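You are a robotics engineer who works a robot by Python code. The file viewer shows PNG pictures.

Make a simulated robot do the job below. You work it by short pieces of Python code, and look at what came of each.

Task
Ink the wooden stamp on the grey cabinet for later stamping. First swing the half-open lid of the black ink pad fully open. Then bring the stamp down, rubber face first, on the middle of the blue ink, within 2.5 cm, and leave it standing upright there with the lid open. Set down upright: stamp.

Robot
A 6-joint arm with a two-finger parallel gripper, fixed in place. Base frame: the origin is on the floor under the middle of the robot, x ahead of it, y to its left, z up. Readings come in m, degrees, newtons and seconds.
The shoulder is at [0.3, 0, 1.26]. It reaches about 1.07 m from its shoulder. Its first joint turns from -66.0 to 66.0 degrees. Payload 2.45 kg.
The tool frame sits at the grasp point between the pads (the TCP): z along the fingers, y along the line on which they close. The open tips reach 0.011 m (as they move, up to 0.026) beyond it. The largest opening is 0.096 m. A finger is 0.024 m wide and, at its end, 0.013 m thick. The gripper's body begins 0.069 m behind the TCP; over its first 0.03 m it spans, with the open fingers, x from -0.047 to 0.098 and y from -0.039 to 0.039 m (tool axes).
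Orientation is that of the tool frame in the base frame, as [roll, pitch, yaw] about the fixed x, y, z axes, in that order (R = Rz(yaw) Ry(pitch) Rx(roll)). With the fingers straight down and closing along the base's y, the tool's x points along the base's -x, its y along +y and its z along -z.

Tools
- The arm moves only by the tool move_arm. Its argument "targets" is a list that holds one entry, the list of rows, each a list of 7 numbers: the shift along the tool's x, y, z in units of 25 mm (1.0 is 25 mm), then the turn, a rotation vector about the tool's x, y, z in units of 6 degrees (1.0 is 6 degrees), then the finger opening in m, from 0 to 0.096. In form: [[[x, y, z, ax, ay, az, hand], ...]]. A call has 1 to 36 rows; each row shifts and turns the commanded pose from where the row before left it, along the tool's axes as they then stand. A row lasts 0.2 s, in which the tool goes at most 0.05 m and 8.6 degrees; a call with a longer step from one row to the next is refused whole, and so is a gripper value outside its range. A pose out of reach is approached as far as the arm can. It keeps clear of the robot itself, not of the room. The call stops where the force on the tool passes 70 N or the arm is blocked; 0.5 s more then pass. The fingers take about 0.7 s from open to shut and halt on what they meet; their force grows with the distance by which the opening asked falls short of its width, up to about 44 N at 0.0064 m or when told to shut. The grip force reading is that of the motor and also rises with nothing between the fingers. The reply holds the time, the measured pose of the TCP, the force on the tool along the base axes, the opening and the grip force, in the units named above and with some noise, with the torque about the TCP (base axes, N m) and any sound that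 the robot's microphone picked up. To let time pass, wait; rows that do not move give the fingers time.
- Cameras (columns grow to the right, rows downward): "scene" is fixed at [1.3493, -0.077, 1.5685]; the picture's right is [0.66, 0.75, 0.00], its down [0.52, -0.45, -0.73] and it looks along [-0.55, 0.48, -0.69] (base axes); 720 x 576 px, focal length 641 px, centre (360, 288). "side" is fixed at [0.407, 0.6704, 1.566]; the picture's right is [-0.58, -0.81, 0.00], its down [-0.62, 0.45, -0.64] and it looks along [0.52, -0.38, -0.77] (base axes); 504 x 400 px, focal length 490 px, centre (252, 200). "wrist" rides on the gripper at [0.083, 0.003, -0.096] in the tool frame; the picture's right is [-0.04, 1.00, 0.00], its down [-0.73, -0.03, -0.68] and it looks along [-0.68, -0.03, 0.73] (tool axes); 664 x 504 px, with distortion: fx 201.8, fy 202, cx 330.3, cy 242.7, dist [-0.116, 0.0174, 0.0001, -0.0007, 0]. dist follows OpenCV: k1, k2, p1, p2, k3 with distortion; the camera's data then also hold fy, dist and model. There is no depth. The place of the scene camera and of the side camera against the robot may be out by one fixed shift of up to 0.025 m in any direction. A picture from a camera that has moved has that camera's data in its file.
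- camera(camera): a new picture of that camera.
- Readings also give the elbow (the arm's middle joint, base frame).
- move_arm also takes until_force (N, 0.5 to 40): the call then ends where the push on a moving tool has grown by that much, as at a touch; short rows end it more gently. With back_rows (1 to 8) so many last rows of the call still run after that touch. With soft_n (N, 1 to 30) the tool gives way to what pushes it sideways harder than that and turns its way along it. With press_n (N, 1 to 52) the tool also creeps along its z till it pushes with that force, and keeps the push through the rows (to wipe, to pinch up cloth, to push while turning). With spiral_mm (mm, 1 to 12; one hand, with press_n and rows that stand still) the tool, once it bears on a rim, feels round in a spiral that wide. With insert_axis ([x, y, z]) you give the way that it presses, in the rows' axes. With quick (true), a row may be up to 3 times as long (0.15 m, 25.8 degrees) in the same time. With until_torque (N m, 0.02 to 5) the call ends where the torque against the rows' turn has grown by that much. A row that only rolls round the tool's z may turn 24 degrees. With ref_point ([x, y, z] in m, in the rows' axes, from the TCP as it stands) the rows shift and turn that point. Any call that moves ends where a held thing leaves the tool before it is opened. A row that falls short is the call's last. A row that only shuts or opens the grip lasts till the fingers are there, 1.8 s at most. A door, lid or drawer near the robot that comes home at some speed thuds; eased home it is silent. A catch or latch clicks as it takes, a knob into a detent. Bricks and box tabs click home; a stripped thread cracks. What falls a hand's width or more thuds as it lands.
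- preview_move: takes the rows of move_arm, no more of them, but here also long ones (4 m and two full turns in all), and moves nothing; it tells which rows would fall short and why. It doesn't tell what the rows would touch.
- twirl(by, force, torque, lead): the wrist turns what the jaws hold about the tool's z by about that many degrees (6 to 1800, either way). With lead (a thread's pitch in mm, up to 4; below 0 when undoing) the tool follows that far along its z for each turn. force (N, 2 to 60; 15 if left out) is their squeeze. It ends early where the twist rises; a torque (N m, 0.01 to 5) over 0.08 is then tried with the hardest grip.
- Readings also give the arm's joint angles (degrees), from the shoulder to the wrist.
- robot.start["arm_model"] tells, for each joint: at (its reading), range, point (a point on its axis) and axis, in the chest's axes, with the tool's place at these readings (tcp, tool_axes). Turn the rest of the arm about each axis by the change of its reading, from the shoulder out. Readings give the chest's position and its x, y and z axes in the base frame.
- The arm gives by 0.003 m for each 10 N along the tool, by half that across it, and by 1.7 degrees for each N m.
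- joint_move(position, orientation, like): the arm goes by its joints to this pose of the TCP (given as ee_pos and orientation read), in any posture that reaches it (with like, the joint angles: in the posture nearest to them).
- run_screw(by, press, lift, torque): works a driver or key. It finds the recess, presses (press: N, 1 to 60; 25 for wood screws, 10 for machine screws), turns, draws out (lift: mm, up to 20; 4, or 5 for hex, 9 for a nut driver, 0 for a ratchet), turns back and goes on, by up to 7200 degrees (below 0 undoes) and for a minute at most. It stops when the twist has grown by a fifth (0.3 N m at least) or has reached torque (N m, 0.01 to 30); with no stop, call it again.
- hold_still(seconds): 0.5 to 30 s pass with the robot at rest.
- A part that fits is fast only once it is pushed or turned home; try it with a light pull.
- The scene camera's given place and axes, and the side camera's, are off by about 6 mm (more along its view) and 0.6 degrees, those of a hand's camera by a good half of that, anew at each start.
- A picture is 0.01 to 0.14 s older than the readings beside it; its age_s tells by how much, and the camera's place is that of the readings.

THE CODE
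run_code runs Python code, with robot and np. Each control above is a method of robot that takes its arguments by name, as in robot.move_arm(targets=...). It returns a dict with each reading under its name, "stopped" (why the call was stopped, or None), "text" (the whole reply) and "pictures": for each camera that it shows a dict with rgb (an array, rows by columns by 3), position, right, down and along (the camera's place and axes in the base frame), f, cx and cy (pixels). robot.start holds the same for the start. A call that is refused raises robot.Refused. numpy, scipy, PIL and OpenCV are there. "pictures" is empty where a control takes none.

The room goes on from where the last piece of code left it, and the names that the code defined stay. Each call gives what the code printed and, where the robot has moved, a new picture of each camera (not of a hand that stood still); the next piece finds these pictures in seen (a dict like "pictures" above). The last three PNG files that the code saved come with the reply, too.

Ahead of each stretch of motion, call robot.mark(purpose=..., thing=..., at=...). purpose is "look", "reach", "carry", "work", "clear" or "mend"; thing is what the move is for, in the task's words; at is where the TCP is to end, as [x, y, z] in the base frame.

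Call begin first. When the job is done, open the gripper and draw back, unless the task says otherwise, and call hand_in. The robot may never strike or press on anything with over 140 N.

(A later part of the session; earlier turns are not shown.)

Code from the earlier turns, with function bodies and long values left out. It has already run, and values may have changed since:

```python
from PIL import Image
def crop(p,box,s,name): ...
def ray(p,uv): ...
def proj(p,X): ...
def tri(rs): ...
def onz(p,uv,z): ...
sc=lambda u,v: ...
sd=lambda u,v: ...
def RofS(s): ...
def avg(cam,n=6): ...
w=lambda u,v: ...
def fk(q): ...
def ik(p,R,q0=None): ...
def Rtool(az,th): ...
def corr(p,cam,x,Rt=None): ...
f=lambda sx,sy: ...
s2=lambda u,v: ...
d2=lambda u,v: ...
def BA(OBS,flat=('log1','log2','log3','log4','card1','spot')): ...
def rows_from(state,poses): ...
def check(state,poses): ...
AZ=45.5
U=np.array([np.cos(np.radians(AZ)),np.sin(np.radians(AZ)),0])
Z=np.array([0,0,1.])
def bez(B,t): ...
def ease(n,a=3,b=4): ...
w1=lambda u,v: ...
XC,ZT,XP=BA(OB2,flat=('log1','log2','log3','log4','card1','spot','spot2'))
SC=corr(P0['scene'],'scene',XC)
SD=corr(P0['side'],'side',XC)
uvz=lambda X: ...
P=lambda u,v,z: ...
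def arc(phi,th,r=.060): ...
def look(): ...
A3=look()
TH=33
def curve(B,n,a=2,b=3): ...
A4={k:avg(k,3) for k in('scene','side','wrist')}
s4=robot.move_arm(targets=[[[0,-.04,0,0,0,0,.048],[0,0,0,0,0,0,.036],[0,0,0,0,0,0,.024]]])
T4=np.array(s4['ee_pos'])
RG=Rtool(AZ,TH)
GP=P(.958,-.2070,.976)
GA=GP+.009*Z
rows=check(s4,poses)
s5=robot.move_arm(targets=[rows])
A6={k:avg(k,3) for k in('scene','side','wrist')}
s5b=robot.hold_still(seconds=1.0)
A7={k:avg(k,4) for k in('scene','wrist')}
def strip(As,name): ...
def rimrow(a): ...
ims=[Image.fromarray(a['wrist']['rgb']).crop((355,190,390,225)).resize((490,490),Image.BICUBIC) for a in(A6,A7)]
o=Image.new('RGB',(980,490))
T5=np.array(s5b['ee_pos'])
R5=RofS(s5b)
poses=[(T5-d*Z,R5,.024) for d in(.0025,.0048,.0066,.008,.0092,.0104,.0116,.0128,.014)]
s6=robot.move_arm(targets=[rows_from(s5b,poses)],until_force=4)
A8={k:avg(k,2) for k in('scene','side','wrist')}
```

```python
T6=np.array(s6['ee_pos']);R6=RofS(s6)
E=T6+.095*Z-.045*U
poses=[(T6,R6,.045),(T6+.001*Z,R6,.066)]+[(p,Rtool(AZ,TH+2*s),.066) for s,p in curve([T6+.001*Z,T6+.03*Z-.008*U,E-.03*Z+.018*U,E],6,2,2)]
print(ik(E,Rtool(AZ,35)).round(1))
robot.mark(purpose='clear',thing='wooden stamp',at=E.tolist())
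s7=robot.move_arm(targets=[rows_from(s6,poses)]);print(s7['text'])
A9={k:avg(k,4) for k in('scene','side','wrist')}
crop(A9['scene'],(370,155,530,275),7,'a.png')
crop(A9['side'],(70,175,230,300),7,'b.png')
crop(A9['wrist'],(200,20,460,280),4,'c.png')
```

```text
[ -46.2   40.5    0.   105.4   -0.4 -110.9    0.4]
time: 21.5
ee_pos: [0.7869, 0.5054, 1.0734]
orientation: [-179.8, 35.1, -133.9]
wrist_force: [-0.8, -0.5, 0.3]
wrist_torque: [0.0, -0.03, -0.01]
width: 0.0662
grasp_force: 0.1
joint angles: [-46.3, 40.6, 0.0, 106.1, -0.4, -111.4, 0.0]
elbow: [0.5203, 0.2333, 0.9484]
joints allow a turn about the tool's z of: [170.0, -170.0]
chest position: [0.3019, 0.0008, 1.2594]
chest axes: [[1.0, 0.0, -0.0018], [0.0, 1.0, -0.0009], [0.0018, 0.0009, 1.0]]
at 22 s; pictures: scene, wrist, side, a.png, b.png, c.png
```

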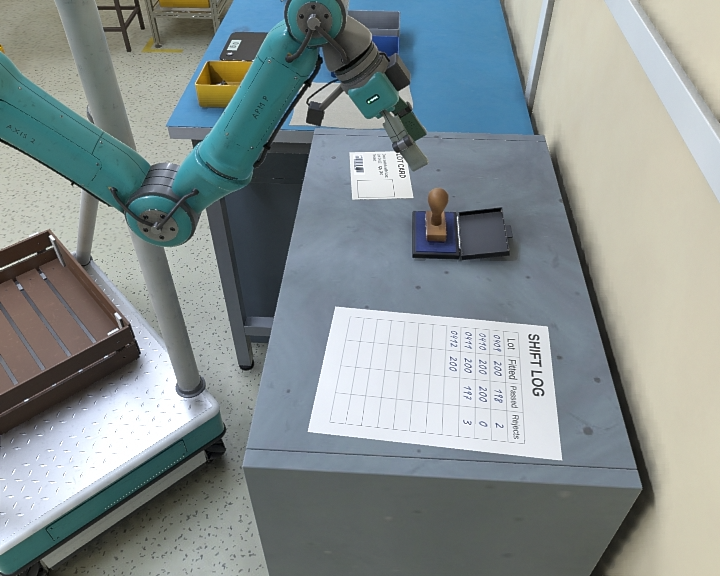

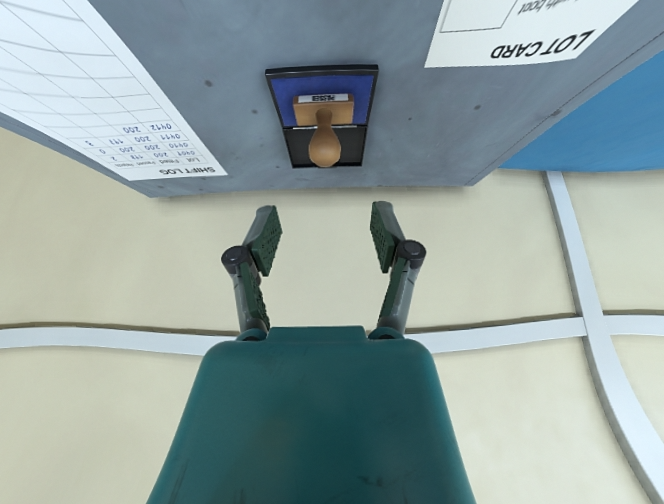

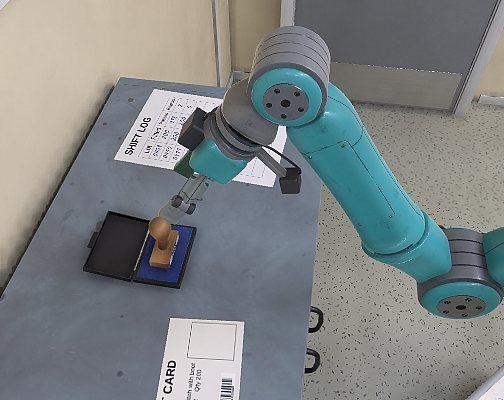

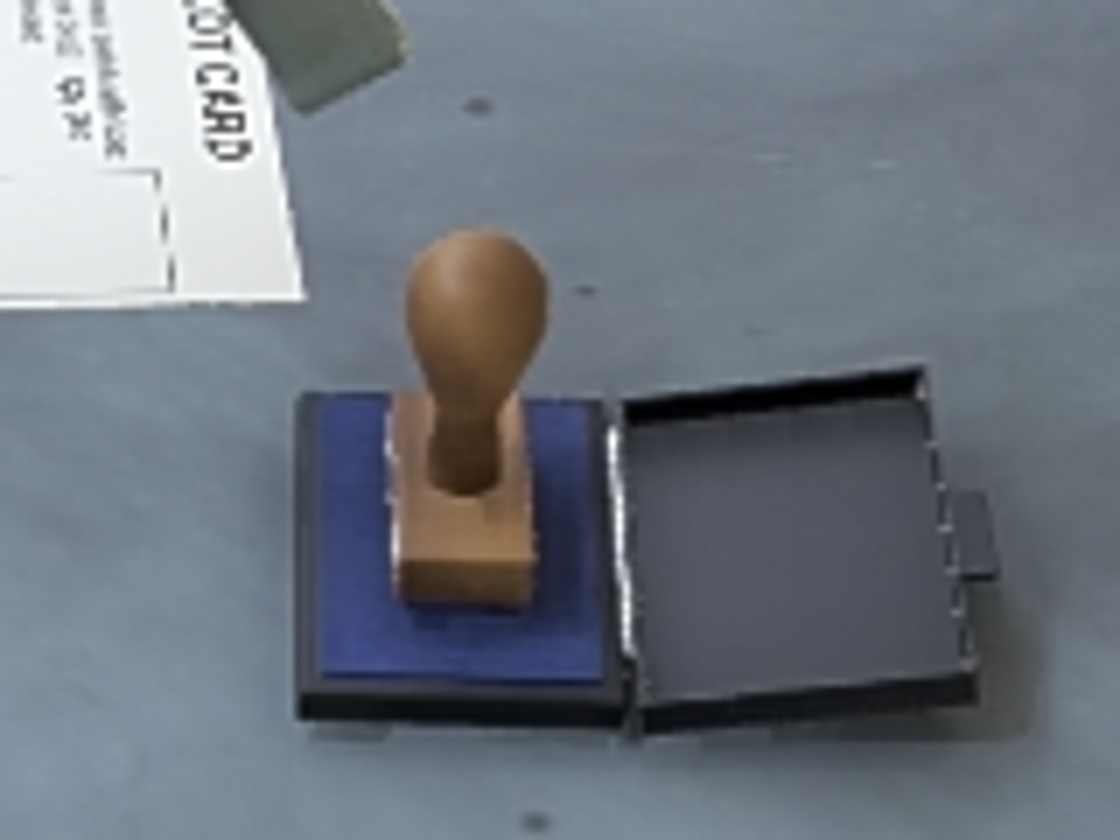

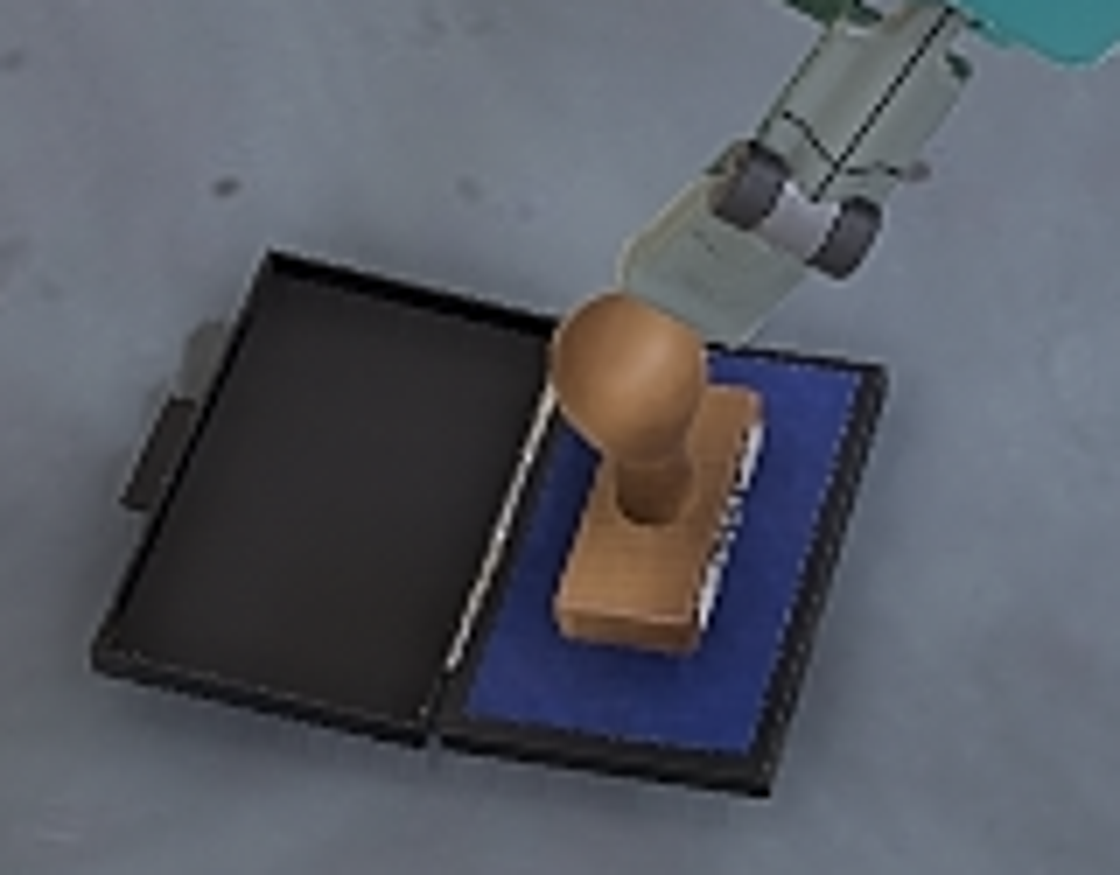

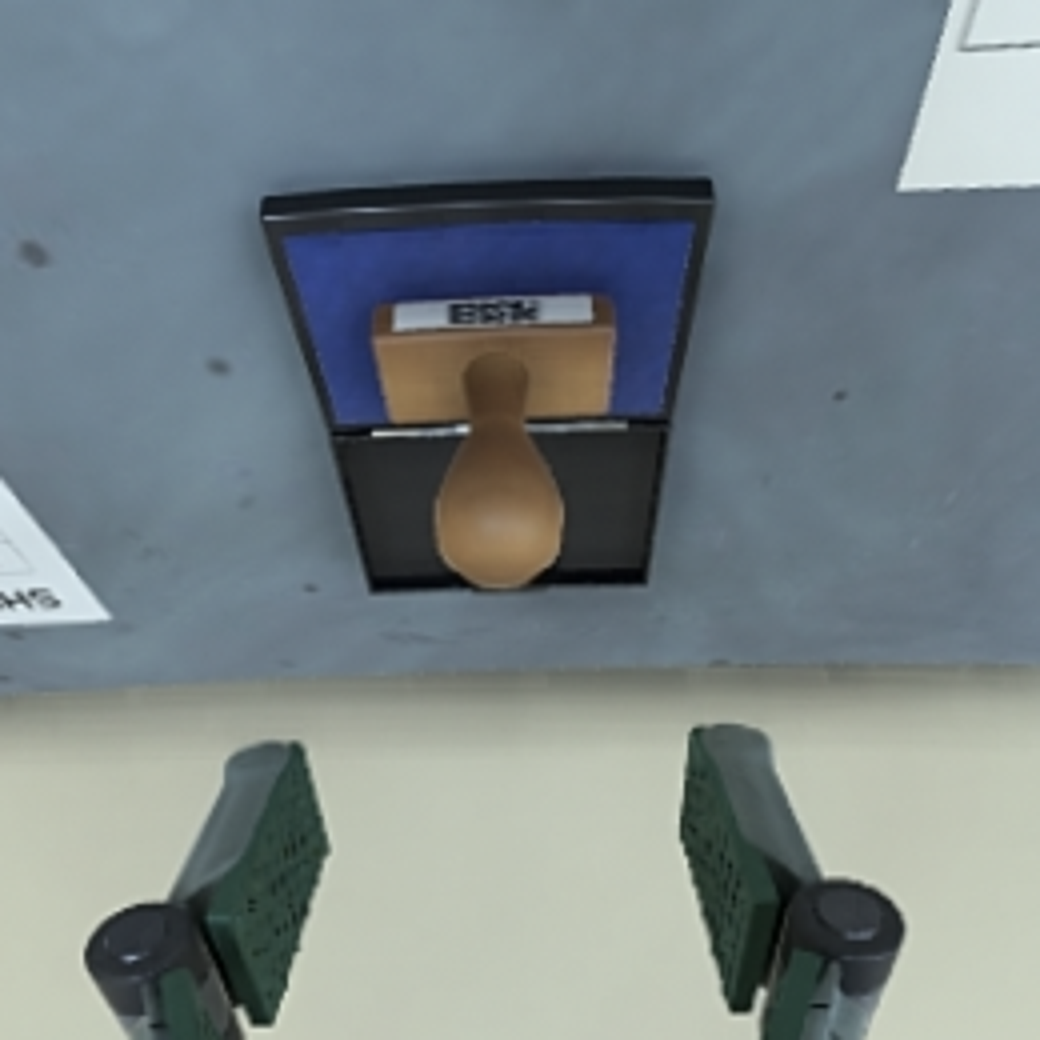

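```python
W9=corr(A9['wrist'],'wrist',XC,RofS(s7));w9=lambda u,v:(200+u/4-.5,20+v/4-.5)
K,e=tri([ray(SC,(370+478/7-.5,155+300/7-.5)),ray(SD,(70+629/7-.5,175+368/7-.5))])
ink=np.mean([onz(W9,w9(*uv),.9115) for uv in[(284,238),(693,223),(337,426),(662,415)]],0)
blk=np.mean([onz(W9,w9(*uv),.9285) for uv in[(372,337),(617,327),(390,423),(608,414)]],0)
print(uvz(K),uvz(blk),uvz(ink),np.linalg.norm((K-ink)[:2]),np.linalg.norm((blk-ink)[:2]))
```

```text
[ 0.9578 -0.2064  0.9757] [ 0.9568 -0.2059  0.9285] [ 0.958  -0.2063  0.9115] 0.00019514876641970303 0.0013052892673814846
at 22 s; pictures: none, as the robot has not moved
```

Request:
hand_in()

```text
Handed in.
```

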